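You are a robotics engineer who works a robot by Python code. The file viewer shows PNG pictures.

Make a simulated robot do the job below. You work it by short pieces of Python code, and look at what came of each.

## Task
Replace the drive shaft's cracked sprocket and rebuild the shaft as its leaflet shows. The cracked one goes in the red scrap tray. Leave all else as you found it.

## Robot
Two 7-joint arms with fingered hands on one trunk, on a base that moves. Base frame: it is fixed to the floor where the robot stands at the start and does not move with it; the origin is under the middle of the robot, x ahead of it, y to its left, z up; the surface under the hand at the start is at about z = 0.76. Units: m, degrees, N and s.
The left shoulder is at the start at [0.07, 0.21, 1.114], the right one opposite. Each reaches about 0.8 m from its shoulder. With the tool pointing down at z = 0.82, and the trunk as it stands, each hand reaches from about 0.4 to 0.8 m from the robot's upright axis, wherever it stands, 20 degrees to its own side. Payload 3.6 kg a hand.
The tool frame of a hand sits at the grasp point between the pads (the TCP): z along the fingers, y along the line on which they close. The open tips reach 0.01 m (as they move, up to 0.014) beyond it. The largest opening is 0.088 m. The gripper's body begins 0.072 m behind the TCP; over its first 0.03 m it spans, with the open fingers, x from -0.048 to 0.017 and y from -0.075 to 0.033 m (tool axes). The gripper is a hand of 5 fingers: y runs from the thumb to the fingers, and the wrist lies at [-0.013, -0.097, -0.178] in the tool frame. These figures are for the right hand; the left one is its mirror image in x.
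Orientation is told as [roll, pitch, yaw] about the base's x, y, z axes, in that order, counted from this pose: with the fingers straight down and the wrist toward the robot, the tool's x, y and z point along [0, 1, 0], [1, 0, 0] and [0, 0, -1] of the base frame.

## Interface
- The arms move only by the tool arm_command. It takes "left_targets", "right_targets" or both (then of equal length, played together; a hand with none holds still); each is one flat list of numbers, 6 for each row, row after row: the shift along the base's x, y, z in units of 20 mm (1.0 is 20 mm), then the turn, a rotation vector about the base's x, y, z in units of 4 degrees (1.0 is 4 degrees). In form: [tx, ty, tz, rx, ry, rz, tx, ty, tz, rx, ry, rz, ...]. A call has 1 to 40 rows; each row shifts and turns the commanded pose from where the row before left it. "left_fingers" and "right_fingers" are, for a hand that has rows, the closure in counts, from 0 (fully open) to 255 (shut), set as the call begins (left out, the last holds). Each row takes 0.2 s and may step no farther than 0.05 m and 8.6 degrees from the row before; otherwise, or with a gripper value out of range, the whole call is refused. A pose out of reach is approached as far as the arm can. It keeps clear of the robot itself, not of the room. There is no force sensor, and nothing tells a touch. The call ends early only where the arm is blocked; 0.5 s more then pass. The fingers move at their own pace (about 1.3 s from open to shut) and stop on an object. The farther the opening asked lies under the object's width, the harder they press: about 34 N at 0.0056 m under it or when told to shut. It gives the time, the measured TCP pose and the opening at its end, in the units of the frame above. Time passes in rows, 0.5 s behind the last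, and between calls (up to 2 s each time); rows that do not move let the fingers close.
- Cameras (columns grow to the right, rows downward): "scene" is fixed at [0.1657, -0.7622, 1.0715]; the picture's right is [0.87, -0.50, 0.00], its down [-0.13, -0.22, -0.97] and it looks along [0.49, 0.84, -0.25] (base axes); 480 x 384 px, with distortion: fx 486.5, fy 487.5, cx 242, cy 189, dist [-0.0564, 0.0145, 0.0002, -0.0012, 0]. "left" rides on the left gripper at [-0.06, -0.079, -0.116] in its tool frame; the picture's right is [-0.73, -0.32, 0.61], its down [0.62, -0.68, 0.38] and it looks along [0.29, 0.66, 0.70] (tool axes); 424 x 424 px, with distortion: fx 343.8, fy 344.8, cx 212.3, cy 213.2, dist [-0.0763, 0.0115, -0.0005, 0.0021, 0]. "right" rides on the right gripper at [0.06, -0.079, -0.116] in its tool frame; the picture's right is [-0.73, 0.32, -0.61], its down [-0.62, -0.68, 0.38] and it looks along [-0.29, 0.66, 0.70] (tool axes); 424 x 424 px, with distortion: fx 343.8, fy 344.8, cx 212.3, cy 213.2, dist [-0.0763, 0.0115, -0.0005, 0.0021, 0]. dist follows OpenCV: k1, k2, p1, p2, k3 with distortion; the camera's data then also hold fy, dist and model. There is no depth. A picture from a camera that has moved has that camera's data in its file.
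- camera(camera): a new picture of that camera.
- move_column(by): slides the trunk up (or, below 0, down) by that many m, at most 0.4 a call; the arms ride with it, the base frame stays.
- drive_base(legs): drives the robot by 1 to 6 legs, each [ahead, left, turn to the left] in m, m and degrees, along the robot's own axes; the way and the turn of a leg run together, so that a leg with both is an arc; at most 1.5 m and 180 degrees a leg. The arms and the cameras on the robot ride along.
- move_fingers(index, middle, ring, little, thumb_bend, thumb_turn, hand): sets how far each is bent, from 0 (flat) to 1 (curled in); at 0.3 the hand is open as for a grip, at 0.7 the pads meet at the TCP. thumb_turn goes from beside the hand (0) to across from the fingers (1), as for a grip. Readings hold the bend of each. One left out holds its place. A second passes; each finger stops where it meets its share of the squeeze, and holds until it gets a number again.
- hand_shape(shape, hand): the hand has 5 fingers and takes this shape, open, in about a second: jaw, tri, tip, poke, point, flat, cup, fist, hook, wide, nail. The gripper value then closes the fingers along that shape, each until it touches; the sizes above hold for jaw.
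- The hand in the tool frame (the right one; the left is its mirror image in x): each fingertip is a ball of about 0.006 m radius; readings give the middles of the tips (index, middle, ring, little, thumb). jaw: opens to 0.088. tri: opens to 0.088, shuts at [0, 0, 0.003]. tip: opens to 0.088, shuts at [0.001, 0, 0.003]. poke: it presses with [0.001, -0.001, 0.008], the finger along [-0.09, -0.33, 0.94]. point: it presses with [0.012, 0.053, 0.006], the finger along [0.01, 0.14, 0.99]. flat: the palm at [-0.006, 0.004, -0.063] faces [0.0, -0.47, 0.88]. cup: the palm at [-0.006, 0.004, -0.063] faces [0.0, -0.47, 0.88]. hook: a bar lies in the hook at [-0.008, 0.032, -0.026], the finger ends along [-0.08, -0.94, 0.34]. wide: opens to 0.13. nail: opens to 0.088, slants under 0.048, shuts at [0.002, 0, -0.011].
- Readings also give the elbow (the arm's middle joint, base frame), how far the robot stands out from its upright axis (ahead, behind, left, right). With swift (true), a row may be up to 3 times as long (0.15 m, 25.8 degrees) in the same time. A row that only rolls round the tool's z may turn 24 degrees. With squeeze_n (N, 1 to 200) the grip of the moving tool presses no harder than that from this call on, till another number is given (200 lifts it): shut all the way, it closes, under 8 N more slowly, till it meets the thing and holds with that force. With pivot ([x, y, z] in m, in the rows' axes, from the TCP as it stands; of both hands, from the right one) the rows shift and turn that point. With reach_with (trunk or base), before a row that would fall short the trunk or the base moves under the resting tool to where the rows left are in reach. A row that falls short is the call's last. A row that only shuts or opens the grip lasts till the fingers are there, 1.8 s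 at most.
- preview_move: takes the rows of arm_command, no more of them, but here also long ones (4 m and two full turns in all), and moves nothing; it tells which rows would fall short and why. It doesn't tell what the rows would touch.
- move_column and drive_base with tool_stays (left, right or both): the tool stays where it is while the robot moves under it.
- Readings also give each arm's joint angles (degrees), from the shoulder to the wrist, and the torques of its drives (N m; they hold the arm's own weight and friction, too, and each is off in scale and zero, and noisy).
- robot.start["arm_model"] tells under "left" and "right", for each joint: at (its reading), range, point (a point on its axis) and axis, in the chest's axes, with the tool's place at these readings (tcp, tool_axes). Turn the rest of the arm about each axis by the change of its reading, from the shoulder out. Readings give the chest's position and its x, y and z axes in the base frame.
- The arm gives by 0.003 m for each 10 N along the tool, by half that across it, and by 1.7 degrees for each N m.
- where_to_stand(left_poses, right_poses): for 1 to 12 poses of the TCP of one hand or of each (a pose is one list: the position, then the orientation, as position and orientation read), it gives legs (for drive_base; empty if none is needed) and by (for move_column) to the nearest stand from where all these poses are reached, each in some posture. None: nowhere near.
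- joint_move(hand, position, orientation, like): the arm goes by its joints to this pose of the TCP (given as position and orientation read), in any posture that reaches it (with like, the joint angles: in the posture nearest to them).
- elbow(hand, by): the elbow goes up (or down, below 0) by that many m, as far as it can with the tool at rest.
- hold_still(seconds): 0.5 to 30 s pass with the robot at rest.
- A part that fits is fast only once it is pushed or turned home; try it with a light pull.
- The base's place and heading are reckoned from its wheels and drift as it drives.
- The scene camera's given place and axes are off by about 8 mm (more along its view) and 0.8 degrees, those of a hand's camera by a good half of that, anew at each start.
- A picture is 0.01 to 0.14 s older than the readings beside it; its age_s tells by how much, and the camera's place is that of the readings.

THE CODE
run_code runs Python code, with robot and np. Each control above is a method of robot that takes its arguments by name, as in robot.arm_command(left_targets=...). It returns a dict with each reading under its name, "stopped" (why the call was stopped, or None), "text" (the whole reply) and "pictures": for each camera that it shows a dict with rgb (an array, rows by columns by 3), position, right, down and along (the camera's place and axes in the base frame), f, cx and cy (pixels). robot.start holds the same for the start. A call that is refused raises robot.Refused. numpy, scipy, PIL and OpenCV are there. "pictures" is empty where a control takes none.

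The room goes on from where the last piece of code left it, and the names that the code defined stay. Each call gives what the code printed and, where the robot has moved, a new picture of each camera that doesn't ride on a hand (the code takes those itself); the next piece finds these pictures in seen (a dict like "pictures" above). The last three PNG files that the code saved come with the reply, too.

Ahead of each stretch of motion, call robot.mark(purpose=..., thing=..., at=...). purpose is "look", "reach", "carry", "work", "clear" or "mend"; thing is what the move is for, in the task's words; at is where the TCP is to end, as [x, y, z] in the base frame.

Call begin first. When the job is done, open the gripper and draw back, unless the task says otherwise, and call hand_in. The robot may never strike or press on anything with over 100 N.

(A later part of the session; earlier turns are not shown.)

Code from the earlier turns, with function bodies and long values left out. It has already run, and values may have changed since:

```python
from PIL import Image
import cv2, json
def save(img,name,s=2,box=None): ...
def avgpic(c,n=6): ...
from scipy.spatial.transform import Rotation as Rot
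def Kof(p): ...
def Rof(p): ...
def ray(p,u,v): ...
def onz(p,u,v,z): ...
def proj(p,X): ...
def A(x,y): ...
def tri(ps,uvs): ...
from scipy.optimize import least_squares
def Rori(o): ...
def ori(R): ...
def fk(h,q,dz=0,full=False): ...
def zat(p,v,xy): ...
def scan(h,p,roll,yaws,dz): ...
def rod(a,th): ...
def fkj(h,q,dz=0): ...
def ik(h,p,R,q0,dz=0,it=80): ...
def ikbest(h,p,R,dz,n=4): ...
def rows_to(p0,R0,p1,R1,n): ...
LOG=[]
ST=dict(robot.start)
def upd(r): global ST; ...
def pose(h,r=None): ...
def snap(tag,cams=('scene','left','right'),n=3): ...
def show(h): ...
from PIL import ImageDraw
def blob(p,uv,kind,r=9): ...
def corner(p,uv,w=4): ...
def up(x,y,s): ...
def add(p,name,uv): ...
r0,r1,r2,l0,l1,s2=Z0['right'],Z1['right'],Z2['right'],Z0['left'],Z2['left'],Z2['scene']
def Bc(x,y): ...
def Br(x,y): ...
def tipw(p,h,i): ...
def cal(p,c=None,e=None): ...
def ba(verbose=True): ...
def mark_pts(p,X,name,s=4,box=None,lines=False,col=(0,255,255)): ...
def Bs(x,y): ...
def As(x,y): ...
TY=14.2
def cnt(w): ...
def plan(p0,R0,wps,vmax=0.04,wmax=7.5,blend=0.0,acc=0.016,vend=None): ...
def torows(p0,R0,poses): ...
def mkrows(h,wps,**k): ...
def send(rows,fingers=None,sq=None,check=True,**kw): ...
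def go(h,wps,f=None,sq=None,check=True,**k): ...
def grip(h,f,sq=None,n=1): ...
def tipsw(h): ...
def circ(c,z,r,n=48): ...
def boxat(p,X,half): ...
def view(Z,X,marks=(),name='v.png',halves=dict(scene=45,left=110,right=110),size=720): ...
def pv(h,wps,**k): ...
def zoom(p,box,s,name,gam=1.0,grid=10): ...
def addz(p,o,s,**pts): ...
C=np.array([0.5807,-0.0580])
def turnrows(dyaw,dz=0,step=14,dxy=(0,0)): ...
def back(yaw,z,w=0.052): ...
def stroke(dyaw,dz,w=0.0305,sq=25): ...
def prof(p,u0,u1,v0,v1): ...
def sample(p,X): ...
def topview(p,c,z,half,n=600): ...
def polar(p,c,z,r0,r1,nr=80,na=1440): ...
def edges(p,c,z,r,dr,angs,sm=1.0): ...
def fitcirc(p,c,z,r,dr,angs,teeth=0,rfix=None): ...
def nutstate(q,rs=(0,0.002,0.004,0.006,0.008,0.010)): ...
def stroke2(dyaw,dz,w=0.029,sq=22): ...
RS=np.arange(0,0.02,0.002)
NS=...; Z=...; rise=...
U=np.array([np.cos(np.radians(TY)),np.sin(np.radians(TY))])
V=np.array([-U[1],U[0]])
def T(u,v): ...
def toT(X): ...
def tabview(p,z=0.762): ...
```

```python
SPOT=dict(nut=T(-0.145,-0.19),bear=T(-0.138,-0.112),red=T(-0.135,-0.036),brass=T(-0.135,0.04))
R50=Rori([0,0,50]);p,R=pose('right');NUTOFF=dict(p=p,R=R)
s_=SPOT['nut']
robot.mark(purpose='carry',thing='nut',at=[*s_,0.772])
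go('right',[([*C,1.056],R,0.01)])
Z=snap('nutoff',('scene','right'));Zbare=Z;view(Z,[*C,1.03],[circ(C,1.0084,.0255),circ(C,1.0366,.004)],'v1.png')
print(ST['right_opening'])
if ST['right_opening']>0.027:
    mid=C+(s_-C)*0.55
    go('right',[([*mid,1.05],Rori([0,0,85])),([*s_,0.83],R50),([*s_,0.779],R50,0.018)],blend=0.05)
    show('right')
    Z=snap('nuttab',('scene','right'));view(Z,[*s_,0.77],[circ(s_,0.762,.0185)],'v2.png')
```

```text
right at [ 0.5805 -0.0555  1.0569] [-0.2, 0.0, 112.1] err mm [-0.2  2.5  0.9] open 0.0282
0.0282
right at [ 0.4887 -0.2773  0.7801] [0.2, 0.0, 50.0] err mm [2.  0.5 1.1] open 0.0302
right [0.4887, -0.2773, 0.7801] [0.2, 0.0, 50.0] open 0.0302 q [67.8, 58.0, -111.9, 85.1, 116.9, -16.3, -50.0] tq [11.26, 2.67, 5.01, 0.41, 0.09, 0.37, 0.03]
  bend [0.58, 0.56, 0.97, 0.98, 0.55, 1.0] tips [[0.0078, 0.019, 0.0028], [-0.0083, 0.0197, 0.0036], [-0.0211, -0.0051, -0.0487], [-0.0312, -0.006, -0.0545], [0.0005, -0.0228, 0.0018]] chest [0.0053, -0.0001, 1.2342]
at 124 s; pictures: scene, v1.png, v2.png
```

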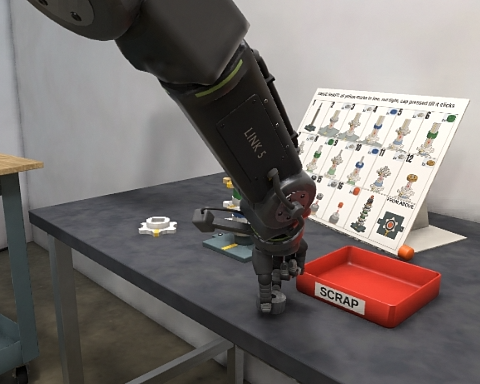

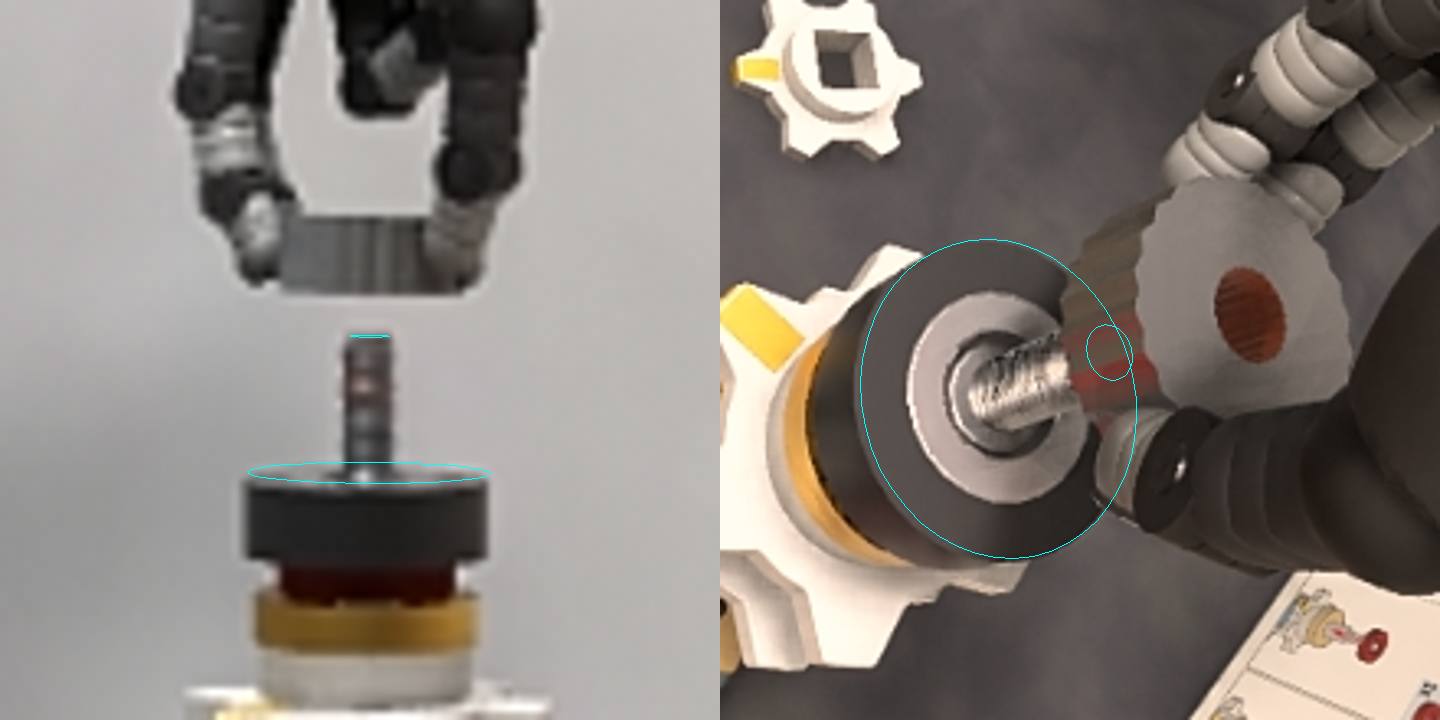

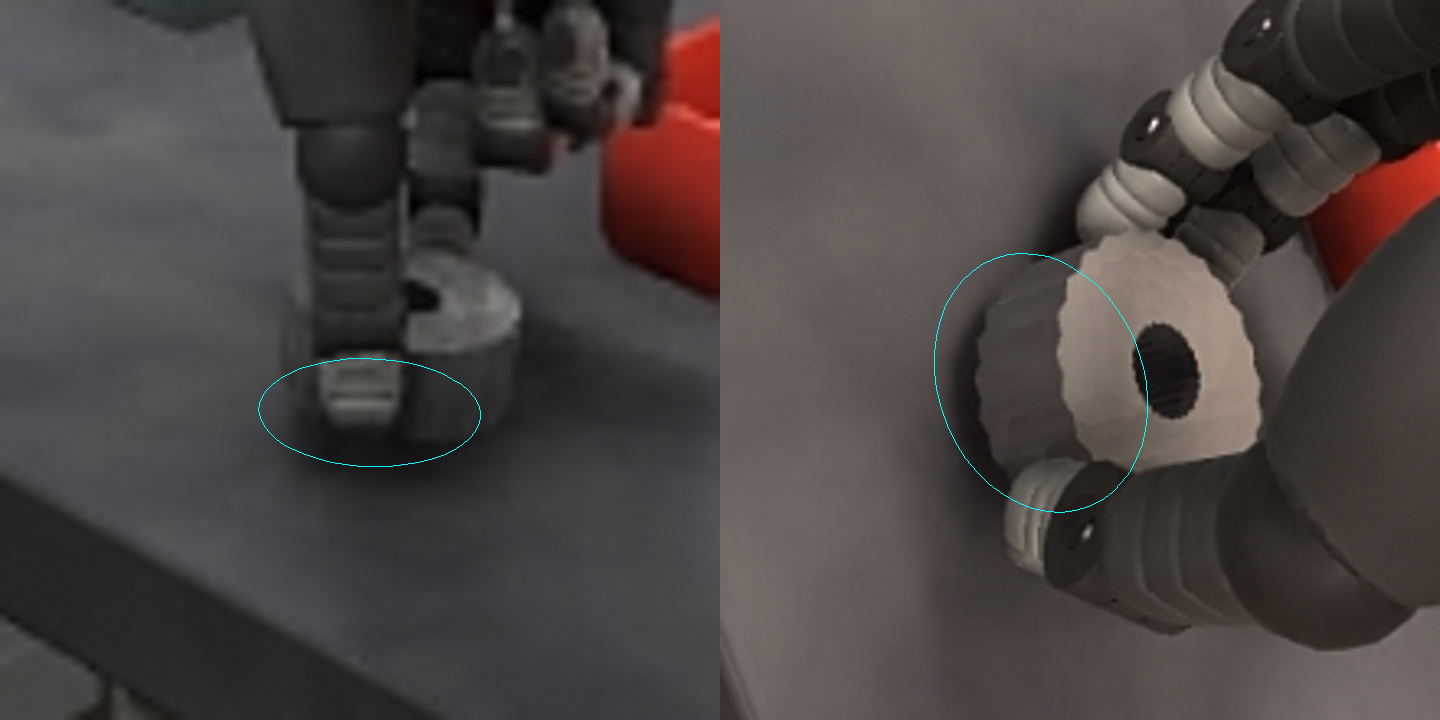

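```python
def ellpts(c,r,a,tilt=(0,0)):
    a=np.radians(a);X=np.c_[r*np.cos(a),r*np.sin(a),0*a]
    return np.array(c)+X@Rot.from_rotvec([tilt[0],tilt[1],0]).as_matrix().T
def facing(p,c):
    d=cal(p)['position'][:2]-np.array(c)[:2];return np.degrees(np.arctan2(d[1],d[0]))
def findedge(p,uv,nrm,L):
    s=np.arange(-L,L+.01,0.25);xy=(uv[None]+s[:,None,None]*nrm[None]).astype(np.float32)
    I=cv2.remap(p['rgb'].astype(np.float32),xy[...,0],xy[...,1],cv2.INTER_CUBIC);I=np.sqrt(np.clip(I,0,None)+10)
    I=cv2.GaussianBlur(I,(0,0),sigmaX=0.8,sigmaY=2.5);g=np.linalg.norm(np.gradient(I,axis=0),axis=2)
    g=g*np.exp(-0.5*(s/(1.2*L))**2)[:,None];g[:2]=0;g[-2:]=0;k=g.argmax(0);return uv+s[k][:,None]*nrm,g.max(0)
def fitring(items,c0,free='xyz',Ls=(8,5,3,2),prior=None,verbose=True):
    """items: (pic, dz, r, a_from, a_to) with angles counted from the side that faces that camera"""
    x=np.r_[c0,0,0,0.];idx=[i for i,k in enumerate('xyzabr') if k in free];cp=[cal(it[0]) for it in items]
    angs=[facing(it[0],c0)+np.linspace(it[3],it[4],max(6,int(abs(it[4]-it[3])/3))) for it in items]
    def model(x,k,da=0):
        n=Rot.from_rotvec([x[3],x[4],0]).apply([0,0,items[k][1]]);return proj(cp[k],ellpts(x[:3]+n,items[k][2]+x[5],angs[k]+da,x[3:5]))
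    for L in Ls:
        E=[]
        for k,it in enumerate(items):
            uv=model(x,k);t=model(x,k,1)-model(x,k,-1);t/=np.linalg.norm(t,axis=1)[:,None];n=np.c_[t[:,1],-t[:,0]]
            e,w=findedge(it[0],uv,n,L if it[0]['cam']!='scene' else max(1.5,L/3));E.append((e,n,np.minimum(w/np.median(w),1)))
        def f(y):
            z=x.copy();z[idx]=y;return np.concatenate([((model(z,k)-e)*n).sum(1)*w for k,(e,n,w) in enumerate(E)])
        s=least_squares(f,x[idx],loss='cauchy',f_scale=0.7,x_scale=1e-3);x[idx]=s.x
    if verbose: print('ring',x[:3],'tilt',np.degrees(x[3:5]).round(1),'dr',round(x[5]*1000,2),'med px',np.median(np.abs(f(s.x))).round(2))
    return x
def intool(h,X,r=None):
    p,R=pose(h,r);return R.T@(np.array(X)-p)
p=Z['right'];c0=onz(cal(p),*proj(cal(p),[*s_,0.77])[0]+np.array([1160-1080,358-360])/3.27,0.784)
x=fitring([(p,0,.0184,-200,35),(p,-.0166,.0184,-65,35)],c0);print(intool('right',x[:3]))
x2=fitring([(p,0,.0184,-200,35),(p,-.0166,.0184,-65,35)],x[:3],free='xyzab')
view(Z,[*s_,0.77],[circ(x,x[2],.0184),circ(x,x[2]-.0166,.0184)],'v2.png')
p=Zbare['right'];x=fitring([(p,0,.0184,-170,35),(p,-.0166,.0184,-65,35)],[*C,1.062]);print(intool('right',x[:3],p['st']))
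```

```text
ring [ 0.4917 -0.2809  0.7803] tilt [0. 0.] dr 0.0 med px 0.41
[-0.0046 -0.0008 -0.0002]
ring [ 0.4905 -0.2816  0.782 ] tilt [3.4 3.4] dr 0.0 med px 0.21
ring [ 0.5833 -0.0555  1.0631] tilt [0. 0.] dr 0.0 med px 0.26
[-0.0026 -0.001  -0.0062]
at 124 s; pictures: v2.png
```

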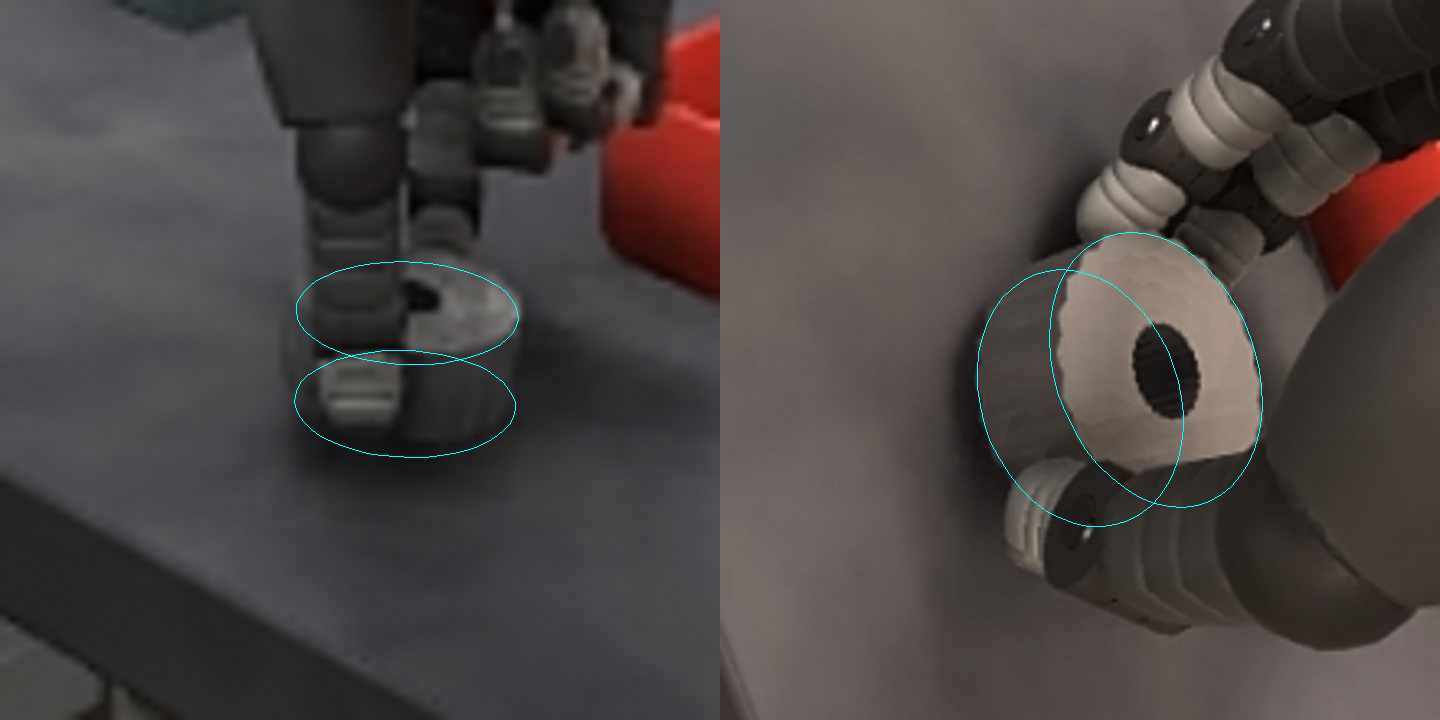

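```python
p,R=pose('right')
go('right',[(p+[0,0,-0.0048],R,0.005)])
robot.mark(purpose='clear',thing='nut',at=[*s_,0.83])
grip('right',cnt(0.056))
Z=snap('nutdown',('scene','right'));Znd=Z
x=fitring([(Z['right'],0,.0184,-200,60),(Z['right'],-.0166,.0184,-65,35)],[0.491,-0.281,0.779]);
view(Z,[*s_,0.77],[circ(x,x[2],.0184),circ(x,x[2]-.0166,.0184)],'v1.png')
```

```text
right at [ 0.4858 -0.2775  0.7741] [0.2, 0.0, 50.0] err mm [-2.9 -0.2 -1.2] open 0.028
right grip 0.0594 [0.4859, -0.2776, 0.7743] [0.2, 0.0, 50.0] [[0.0072, 0.0343, 0.0042], [-0.0076, 0.0341, 0.0026], [-0.0212, -0.0055, -0.0462], [-0.0304, -0.0067, -0.0524], [0.0001, -0.0352, 0.0032]]
ring [ 0.4888 -0.2825  0.7785] tilt [0. 0.] dr 0.0 med px 0.24
at 127 s; pictures: scene, v1.png
```

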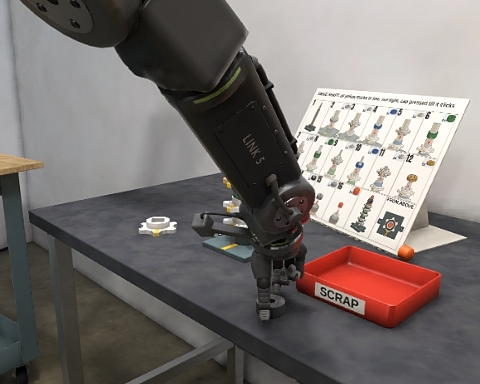

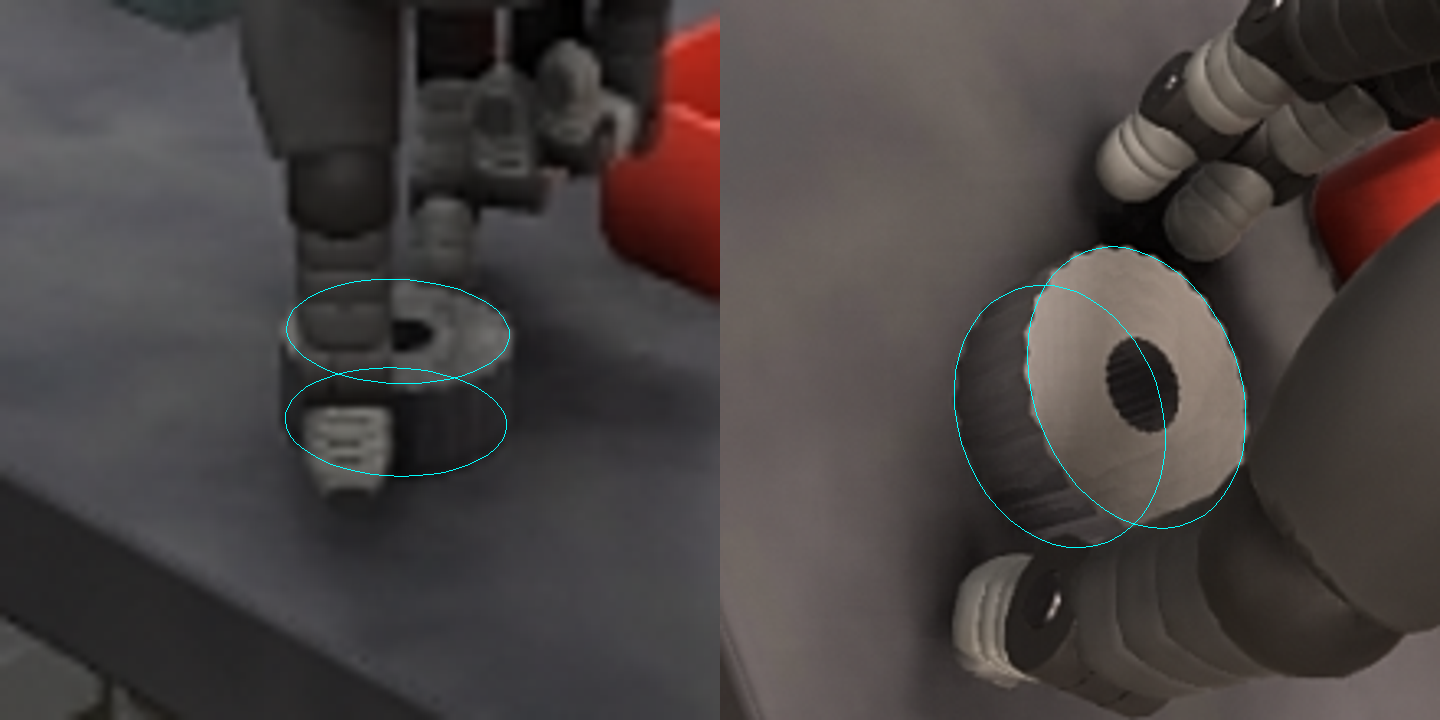

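```python
PART={'nut':np.array([0.4888,-0.2825])};ZT=0.762
r=robot.preview_move(right_targets=[0,0,0,0,0,0]);print({k:v for k,v in r.items() if k!='pictures'})
print(tipsw('right'))
key=[k for k in r if 'fingertips' in k][0]
def pvtips(h,n=5):
    acc=[]
    for k in range(n):
        d=(k+.5)/n*0.001-0.0005
        r=robot.preview_move(**{h+'_targets':[d/0.02]*3+[0,0,0]});kk=[k for k in r if 'fingertips' in k][0];acc.append(np.array(r[kk])-d)
    return np.mean(acc,0)
a=pvtips('right');print((a-tipsw('right'))*1000)
```

```text
{'stopped': None, 'text': 'every row is in reach\nright fingertips at the last pose, as now bent (base frame): [[0.503, -0.248, 0.771], [0.515, -0.258, 0.772], [0.499, -0.297, 0.821], [0.506, -0.304, 0.827], [0.464, -0.306, 0.772]]', 'every row is in reach': '', 'right fingertips at the last pose, as now bent (base frame)': [[0.503, -0.248, 0.771], [0.515, -0.258, 0.772], [0.499, -0.297, 0.821], [0.506, -0.304, 0.827], [0.464, -0.306, 0.772]]}
[[ 0.5024 -0.2467  0.7701]
 [ 0.5136 -0.2564  0.7717]
 [ 0.4987 -0.2955  0.8204]
 [ 0.505  -0.3024  0.8266]
 [ 0.4632 -0.3045  0.7711]]
[[ 0.7791 -1.5128  0.4748]
 [ 1.166  -1.4428 -0.0735]
 [ 0.4718 -1.2561  0.1743]
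 [ 1.179  -1.6093  0.0064]
 [ 1.0113 -1.1067  0.6996]]
at 127 s; pictures: scene
```

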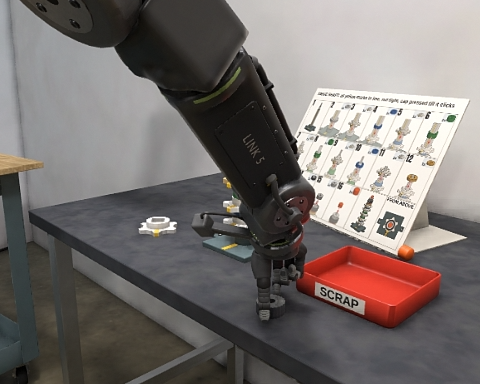

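```python
CMD={}
def sync(h,R=None):
    a=pvtips(h);p,Rm=pose(h);CMD[h]=(p+(a-tipsw(h)).mean(0),Rm if R is None else R);return CMD[h]
print(sync('right',Rori([0.1,0,50]))[0],sync('left',Rori([0,0,0]))[0])
def mkrows(h,wps,**k):
    p0,R0=CMD[h];return torows(p0,R0,plan(p0,R0,wps,**k))
_send=send
def send(rows,fingers=None,sq=None,check=True,**kw):
    r=_send(rows,fingers,sq,check,**kw)
    for h,rr in rows.items():
        p,R=CMD[h]
        for row in rr: p=p+row[:3]*0.02;R=Rot.from_rotvec(np.radians(row[3:]*4)).as_matrix()@R
        CMD[h]=(p,R)
        if r.get('stopped') or np.linalg.norm(p-pose(h)[0])>0.008: print('RESYNC',h,r['text'][:200]);sync(h)
    return r
def rel(h,d,v=0.01,f=None,sq=None,dyaw=0):
    p,R=CMD[h];return go(h,[(p+np.array(d),Rot.from_euler('z',dyaw,degrees=True).as_matrix()@R,v)],f=f,sq=sq)
robot.mark(purpose='reach',thing='dark bearing',at=[*C,1.003])
p=CMD['right'][0];mid=C+(p[:2]-C)*0.55
go('right',[([*p[:2],0.83],R50),([*mid,1.06],R50),([*C,1.065],R50),([*C,1.003],R50,0.018)],f=cnt(0.066),blend=0.04)
Z=snap('atbear',('scene','right'))
x=fitring([(Z['right'],0,.0255,-170,40)],[*C,1.0084],free='xy');print(intool('right',x[:3]))
view(Z,[*C,1.0],[circ(x,1.0084,.0255)]+list(tipsw('right')[[0,1,4]]))
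```

```text
[ 0.4868 -0.279   0.7746] [0.5487 0.1445 1.1398]
right at [ 0.5805 -0.0594  1.0022] [0.1, 0.0, 50.0] err mm [-0.2 -1.4 -0.8] open 0.0688
ring [ 0.5799 -0.0596  1.0084] tilt [0. 0.] dr 0.0 med px 0.12
[ 0.0003 -0.0006 -0.0062]
at 131 s; pictures: scene, v.png
```

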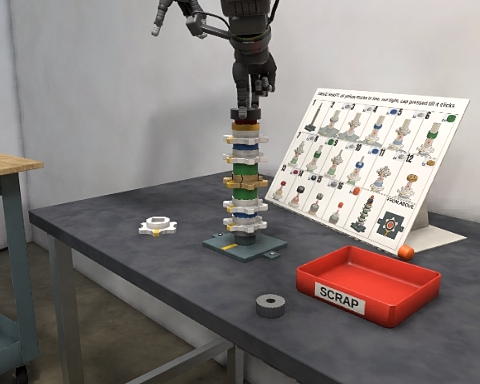

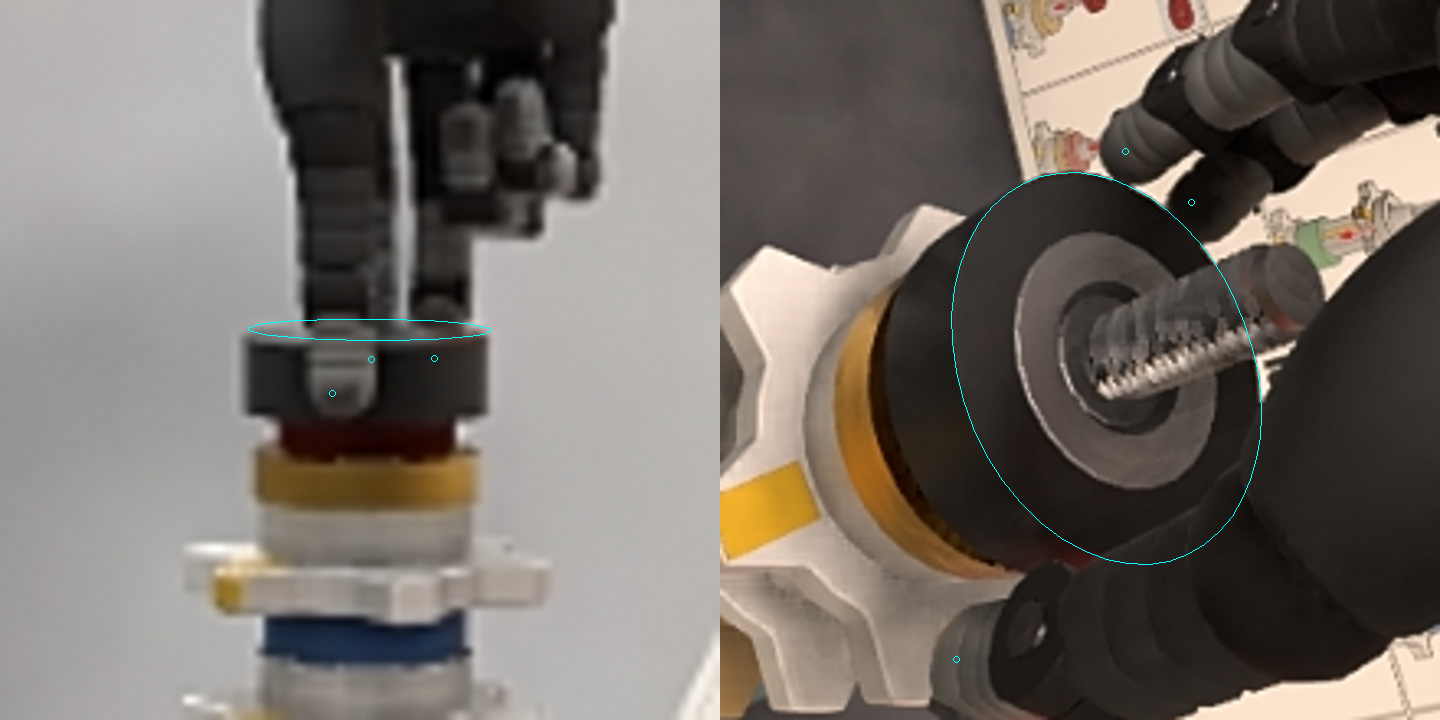

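```python
grip('right',255,sq=12)
robot.mark(purpose='carry',thing='dark bearing',at=[*SPOT['bear'],0.774])
rel('right',[0,0,0.04],v=0.012);show('right')
Z=snap('bearup',('scene','right'))
x=fitring([(Z['right'],0,.0255,-170,40),(Z['right'],-.017,.0255,-60,30)],pose('right')[0]+[0,0,.0055],free='xyzab');print(intool('right',x[:3]))
view(Z,[*C,1.03],[ellpts(x[:3],.0255,np.arange(0,361,10),x[3:5])])
```

```text
right grip 0.0445 [0.5805, -0.0597, 1.0017] [0.1, 0.1, 50.0] [[0.007, 0.029, 0.0029], [-0.0088, 0.0282, 0.0029], [-0.021, -0.0059, -0.0487], [-0.0303, -0.0052, -0.0543], [0.0006, -0.0281, 0.0033]]
right at [ 0.5802 -0.0591  1.0427] [0.1, 0.1, 50.0] err mm [-0.5 -1.1 -0.3] open 0.0433
right [0.5802, -0.0591, 1.0427] [0.1, 0.1, 50.0] open 0.0433 q [105.7, 32.4, -115.4, 91.4, 99.4, -36.4, 6.5] tq [15.11, 0.13, 6.75, -1.78, 0.02, 0.55, -0.04]
  bend [0.49, 0.5, 1.0, 1.0, 0.5, 1.0] tips [[0.0071, 0.0281, 0.0034], [-0.0075, 0.0286, 0.0024], [-0.0211, -0.0044, -0.0542], [-0.0312, -0.005, -0.0587], [0.0006, -0.0281, 0.0033]] chest [0.0039, -0.0011, 1.2383]
ring [ 0.5805 -0.0575  1.0454] tilt [-0.3 -1.8] dr 0.0 med px 0.2
[ 0.0009  0.0014 -0.0027]
at 135 s; pictures: scene, v.png
```

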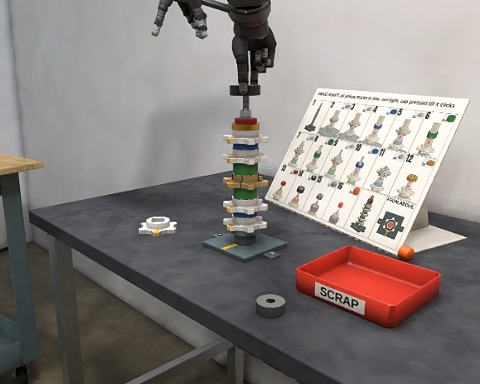

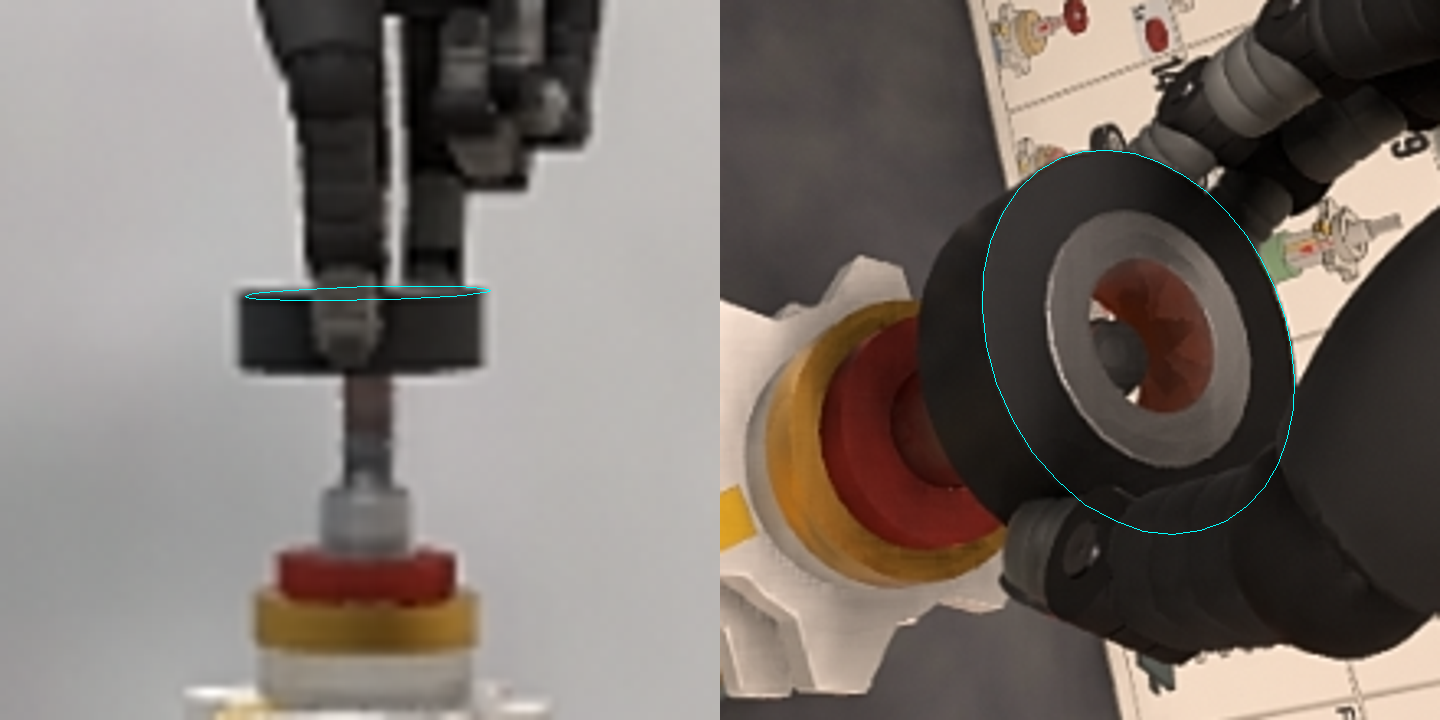

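```python
for k in range(3):
    Z=snap('bearup2',('right',),n=2)
    x=fitring([(Z['right'],0,.0255,-170,40),(Z['right'],-.017,.0255,-60,30)],x[:3],free='xyzab');print(intool('right',x[:3]),robot.camera(camera='right')['text'][:120])
```

```text
ring [ 0.5805 -0.0574  1.0453] tilt [-0.5 -1.9] dr 0.0 med px 0.15
[ 0.0008  0.0015 -0.0026] taken
ring [ 0.5806 -0.0574  1.0452] tilt [-0.5 -1.9] dr 0.0 med px 0.15
[ 0.0008  0.0016 -0.0025] taken
ring [ 0.5805 -0.0574  1.0453] tilt [-0.5 -1.9] dr 0.0 med px 0.15
[ 0.0008  0.0015 -0.0026] taken
at 135 s; pictures: none, as the robot has not moved
```

```python
def ringin(h,Z,r,th,c0,free='xyzab',Ls=(8,5,3,2)):
    x=fitring([(Z[h],0,r,-170,40),(Z[h],-th,r,-60,30)] if h=='right' else [(Z[h],0,r,-40,170),(Z[h],-th,r,-30,60)],c0,free=free,Ls=Ls);t=intool(h,x[:3]);print('  in tool mm',(t*1000).round(1));return x,t
rel('right',[0,0,0.018],v=0.012,f=255,sq=17);show('right')
Z=snap('bearup3',('scene','right'));x,t=ringin('right',Z,.0255,.017,pose('right')[0]+[0,0,.0026])
view(Z,[*C,1.05],[ellpts(x[:3],.0255,np.arange(0,361,10),x[3:5])],'v1.png')
if t[2]<-0.0015 and abs(x[3:5]).max()<0.08:
    s_=SPOT['bear'];mid=C+(s_-C)*0.72
    go('right',[([*mid,1.058],R50),([*s_,0.99],R50),([*s_,0.83],R50),([*s_,0.782],R50,0.018)],blend=0.04,vmax=0.035,acc=0.012)
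    Z=snap('beartab',('scene','right'));x,t=ringin('right',Z,.0255,.017,pose('right')[0]+[0,0,.002])
    view(Z,[*s_,0.77],[ellpts(x[:3],.0255,np.arange(0,361,10),x[3:5])],'v2.png')
```

```text
right at [ 0.5812 -0.0582  1.0614] [0.1, 0.0, 50.0] err mm [ 0.5 -0.2  0.4] open 0.0405
right [0.5812, -0.0582, 1.0614] [0.1, 0.0, 50.0] open 0.0405 q [107.0, 32.7, -113.7, 91.2, 100.9, -38.8, 5.7] tq [15.11, 0.0, 6.74, -2.2, 0.08, 0.59, -0.04]
  bend [0.49, 0.51, 1.0, 1.0, 0.54, 1.0] tips [[0.009, 0.0276, 0.0027], [-0.008, 0.0268, 0.0029], [-0.0214, -0.0035, -0.0553], [-0.0312, -0.005, -0.0587], [0.0006, -0.0281, 0.0033]] chest [0.004, -0.0011, 1.2384]
ring [ 0.5795 -0.0549  1.0636] tilt [-0.4 -1.6] dr 0.0 med px 0.22
  in tool mm [ 3.4  1.5 -2.2]
right at [ 0.4735 -0.2018  0.7813] [0.2, 0.0, 50.0] err mm [-0.9 -1.4 -0.7] open 0.0402
ring [ 0.4635 -0.2031  0.7968] tilt [-3.8  4.5] dr 0.0 med px 0.23
  in tool mm [  6.9  -7.4 -15.5]
at 139 s; pictures: scene, v1.png, v2.png
```

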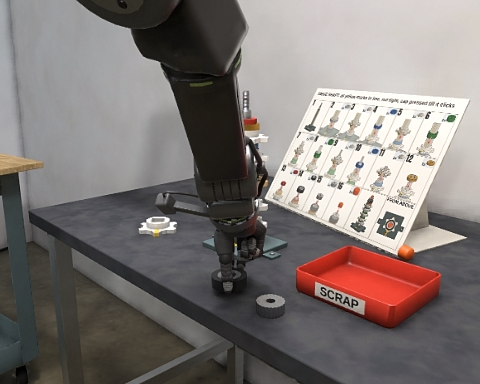

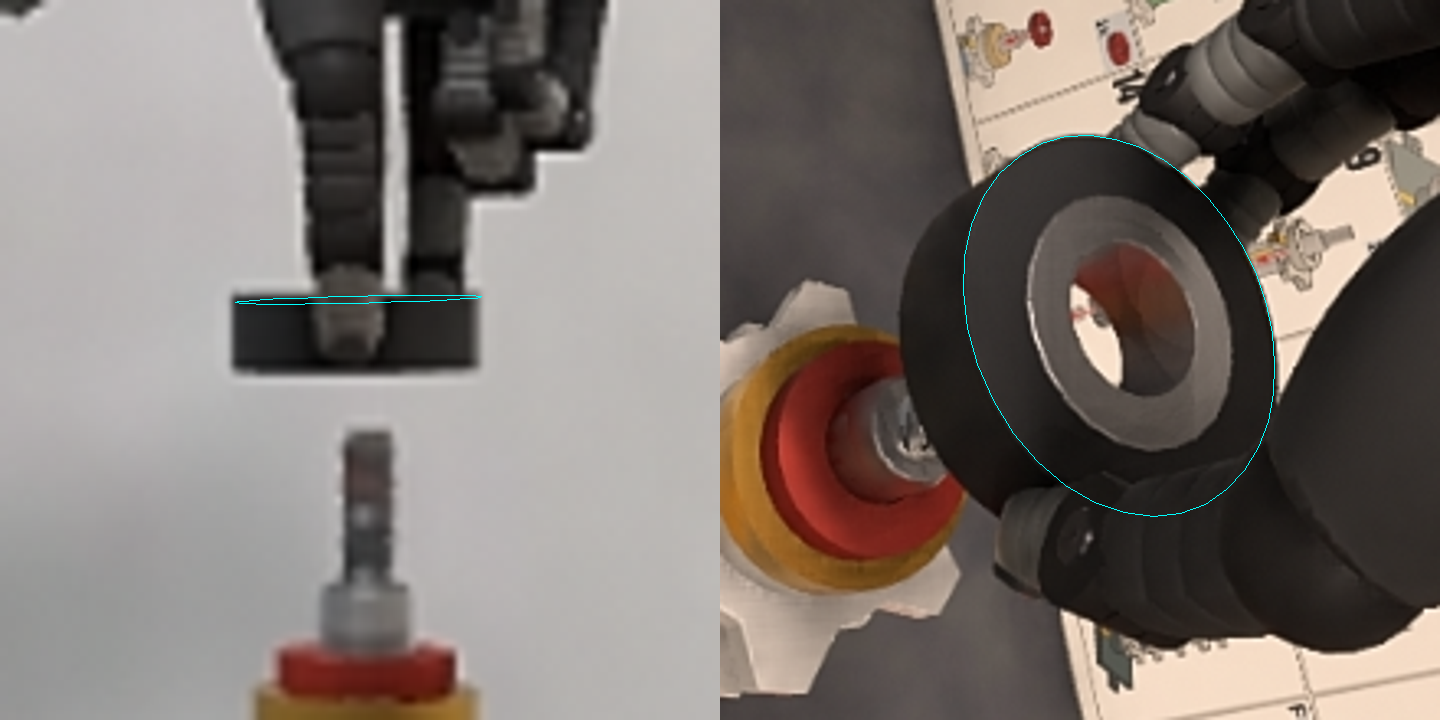

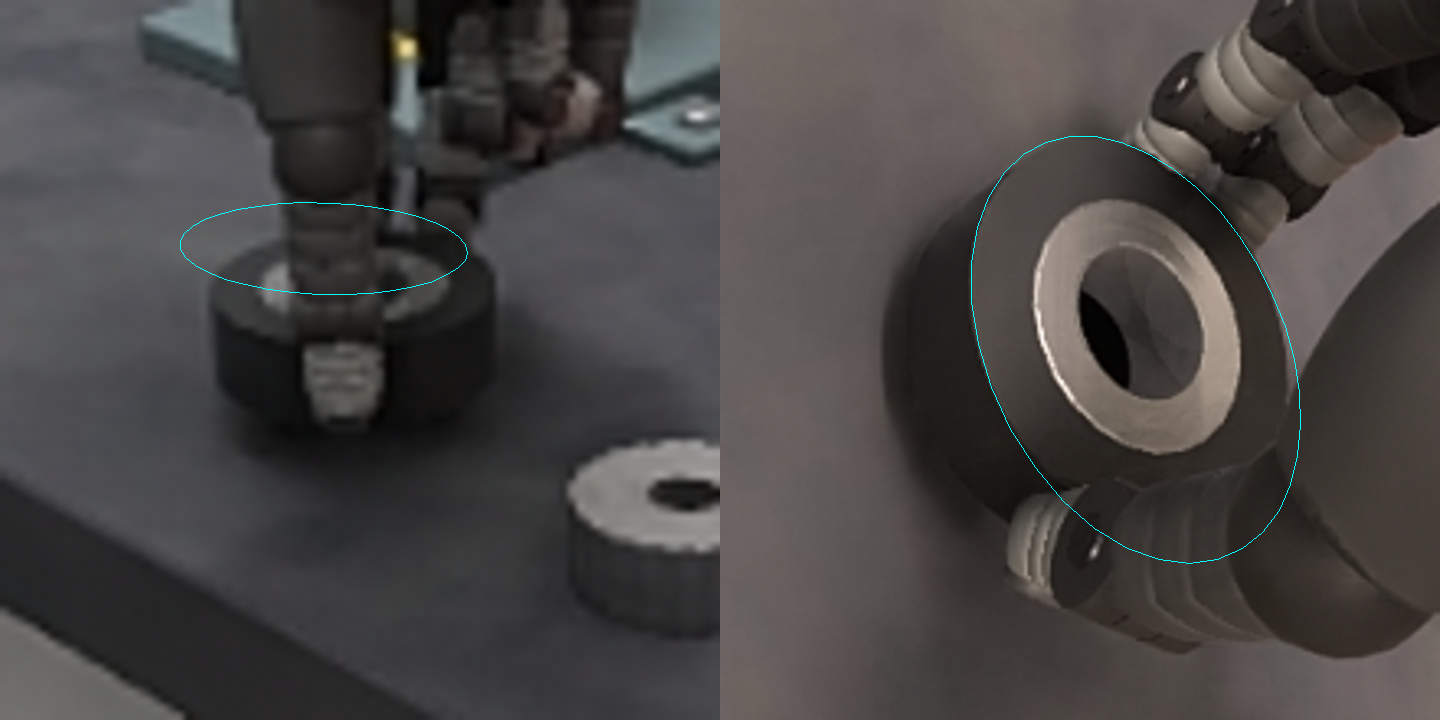

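```python
xi=fitring([(Zb_:=[p for p in LOG if p['tag']=='atbear' and p['cam']=='right'][0],0,.0165,-170,20)],[0.5799,-0.0596,1.0084],free='xyr',Ls=(4,3,2));RBI=.0165+xi[5]
rel('right',[0,0,-0.0058],v=0.005)
robot.mark(purpose='clear',thing='dark bearing',at=[*s_,0.83])
grip('right',cnt(0.064))
Z=snap('beardown',('scene','right'))
x=fitring([(Z['right'],0,RBI,-180,180)],[*(pose('right')[0][:2]+[-.002,.003]),0.779],Ls=(8,5,3,2));
x=fitring([(Z['right'],0,RBI,-180,180)],[*x[:2],0.779],free='xy');PART['bear']=x[:2]+(CMD['right'][0]-pose('right')[0])[:2];print(PART)
view(Z,[*s_,0.77],[circ(x,x[2],RBI),circ(x,x[2],.0255)],'v1.png')
robot.mark(purpose='reach',thing='brass washer with the red washer on it',at=[*C,0.983])
p=CMD['right'][0];mid=C+(p[:2]-C)*0.8
go('right',[([*p[:2],0.83],R50),([*mid,1.06],R50),([*C,1.06],R50),([*C,0.983],R50,0.018)],f=cnt(0.062),blend=0.035)
Z=snap('atbrass',('scene','right'))
view(Z,[*C,0.985],[circ(C,0.9838,.0235),circ(C,0.9914,.0185)]+list(tipsw('right')[[0,1,4]]),'v2.png')
```

```text
ring [ 0.5801 -0.0596  1.0084] tilt [0. 0.] dr 0.36 med px 0.01
right at [ 0.4748 -0.2011  0.7762] [0.1, 0.0, 50.0] err mm [ 0.4 -0.7 -0. ] open 0.0402
right grip 0.066 [0.4745, -0.2009, 0.7766] [0.2, 0.0, 50.0] [[0.0072, 0.038, 0.0043], [-0.0084, 0.0379, 0.0024], [-0.0207, -0.0055, -0.0469], [-0.0306, -0.0065, -0.0543], [0.0004, -0.0383, 0.0029]]
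ring [ 0.4707 -0.1989  0.777 ] tilt [0. 0.] dr 0.0 med px 0.02
ring [ 0.469  -0.1991  0.779 ] tilt [0. 0.] dr 0.0 med px 0.47
{'nut': array([ 0.4888, -0.2825]), 'bear': array([ 0.4689, -0.1987])}
right at [ 0.5807 -0.058   0.9835] [0.1, 0.1, 50.0] err mm [0.  0.  0.5] open 0.061
at 147 s; pictures: scene, v1.png, v2.png
```

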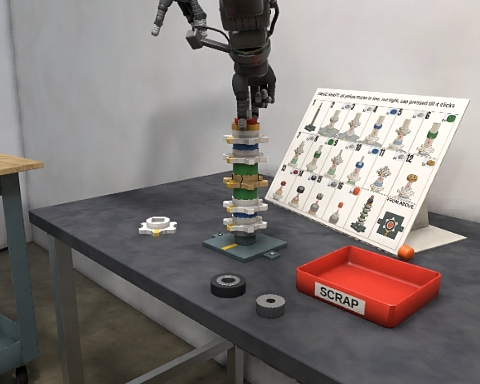

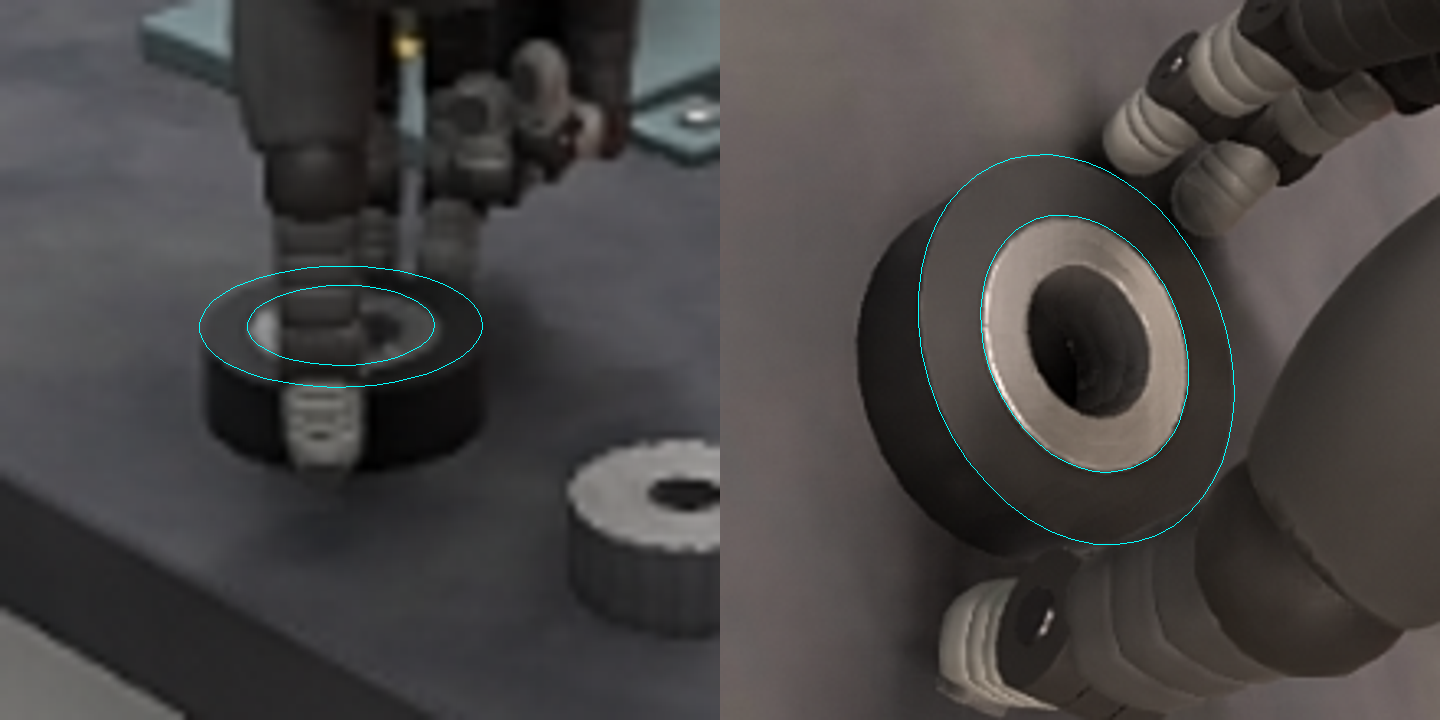

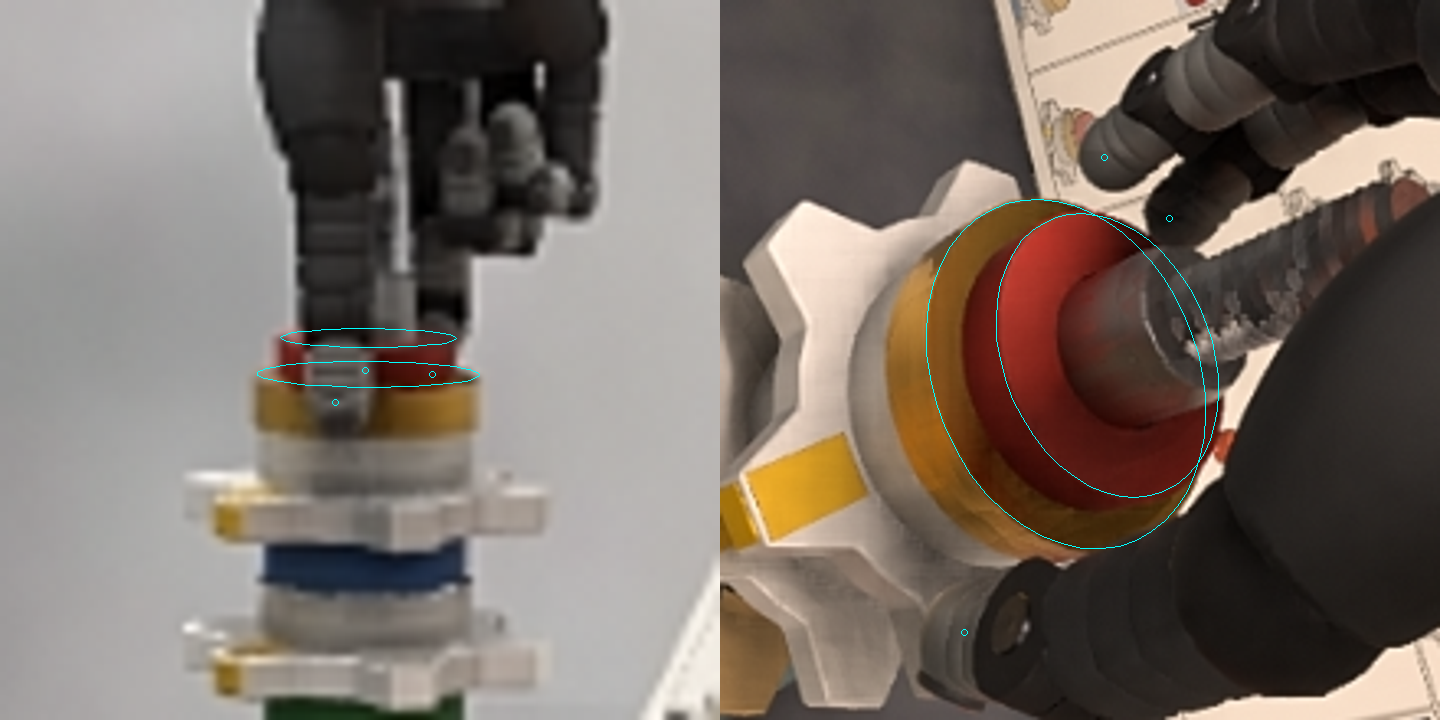

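```python
p,R=CMD['right']
send({'right':np.array([[0,0,-0.1,0,0,0],[0]*6,[0]*6])},{'right':255},sq=10);show('right')
robot.mark(purpose='carry',thing='brass washer with the red washer on it',at=[*SPOT['red'],0.771])
rel('right',[0,0,0.045],v=0.012);show('right')
Z=snap('brassup',('scene','right'))
x=fitring([(Z['right'],0,.0235,-110,30),(Z['right'],-.010,.0235,-70,30)],pose('right')[0]+[0,0,.002],free='xyz',Ls=(6,4,2));print(intool('right',x[:3]))
view(Z,[*C,1.02],[circ(x,x[2],.0235),circ(x,x[2]-.01,.0235),circ(x,x[2]+.0078,.0185)])
```

```text
right [0.5814, -0.0598, 0.9818] [0.1, 0.1, 50.0] open 0.0417 q [95.4, 32.4, -111.9, 89.1, 89.9, -34.3, 8.3] tq [14.53, 0.31, 6.12, -0.91, -0.13, 0.62, 0.04]
  bend [0.5, 0.52, 0.96, 0.96, 0.51, 1.0] tips [[0.0069, 0.0283, 0.002], [-0.0087, 0.0256, 0.0034], [-0.0207, -0.0068, -0.0481], [-0.0309, -0.0071, -0.0528], [0.0004, -0.027, 0.0016]] chest [0.0049, 0.0004, 1.2386]
right at [ 0.5818 -0.0575  1.0253] [0.1, 0.0, 50.0] err mm [ 1.1  0.5 -0.7] open 0.0392
right [0.5818, -0.0575, 1.0253] [0.1, 0.0, 50.0] open 0.0392 q [99.0, 33.4, -108.8, 90.6, 93.0, -39.3, 7.6] tq [14.92, -0.01, 6.59, -1.31, 0.0, 0.58, -0.02]
  bend [0.51, 0.53, 1.0, 1.0, 0.53, 1.0] tips [[0.0066, 0.0272, 0.0031], [-0.0079, 0.0252, 0.0032], [-0.0216, -0.0046, -0.0535], [-0.0312, -0.007, -0.0586], [0.0006, -0.0277, 0.0027]] chest [0.0049, 0.0002, 1.2386]
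ring [ 0.5805 -0.0563  1.0279] tilt [0. 0.] dr 0.0 med px 0.12
[ 0.0018  0.     -0.0026]
at 150 s; pictures: scene, v.png
```

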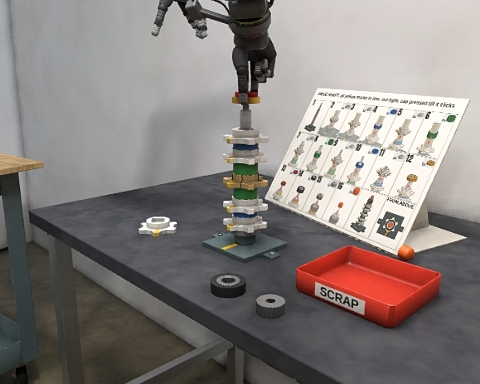

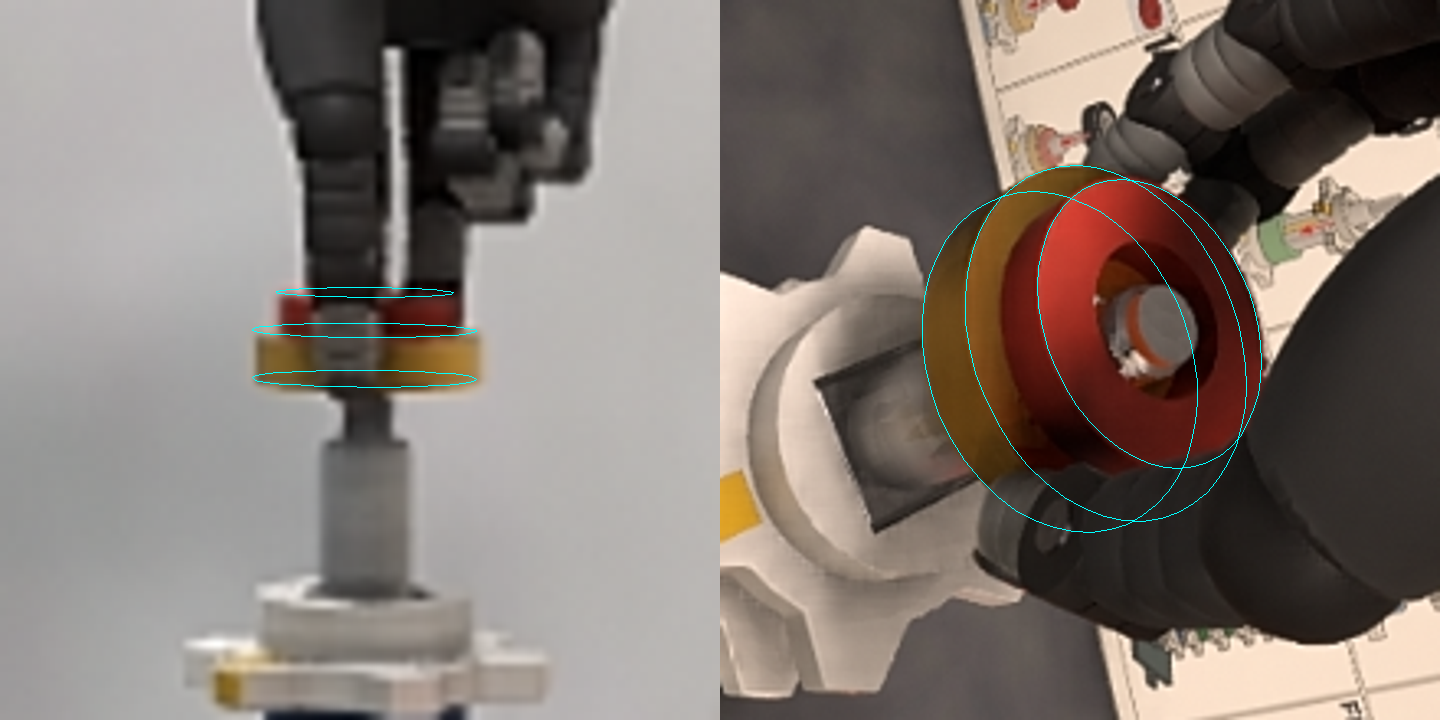

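```python
s_=SPOT['red'];mid=C+(s_-C)*0.85
go('right',[([*C,1.062],R50,0.012),([*mid,1.06],R50),([*s_,0.98],R50),([*s_,0.82],R50),([*s_,0.7718],R50,0.012)],blend=0.015,vmax=0.035,acc=0.010)
Z=snap('brasstab',('scene','right'))
x=fitring([(Z['right'],0,.0235,-110,30),(Z['right'],-.010,.0235,-70,30)],pose('right')[0]+[0,0,.002],free='xyz',Ls=(6,4,2));print(intool('right',x[:3]))
view(Z,[*s_,0.77],[circ(x,x[2],.0235),circ(x,x[2]-.01,.0235),circ(x,x[2]+.0078,.0185)])
```

```text
right at [ 0.4588 -0.1262  0.7724] [0.2, 0.1, 50.0] err mm [ 0.1 -0.2  0.6] open 0.039
ring [ 0.4578 -0.1265  0.7752] tilt [0. 0.] dr 0.0 med px 0.09
[ 0.0005 -0.0009 -0.0028]
at 154 s; pictures: scene, v.png
```

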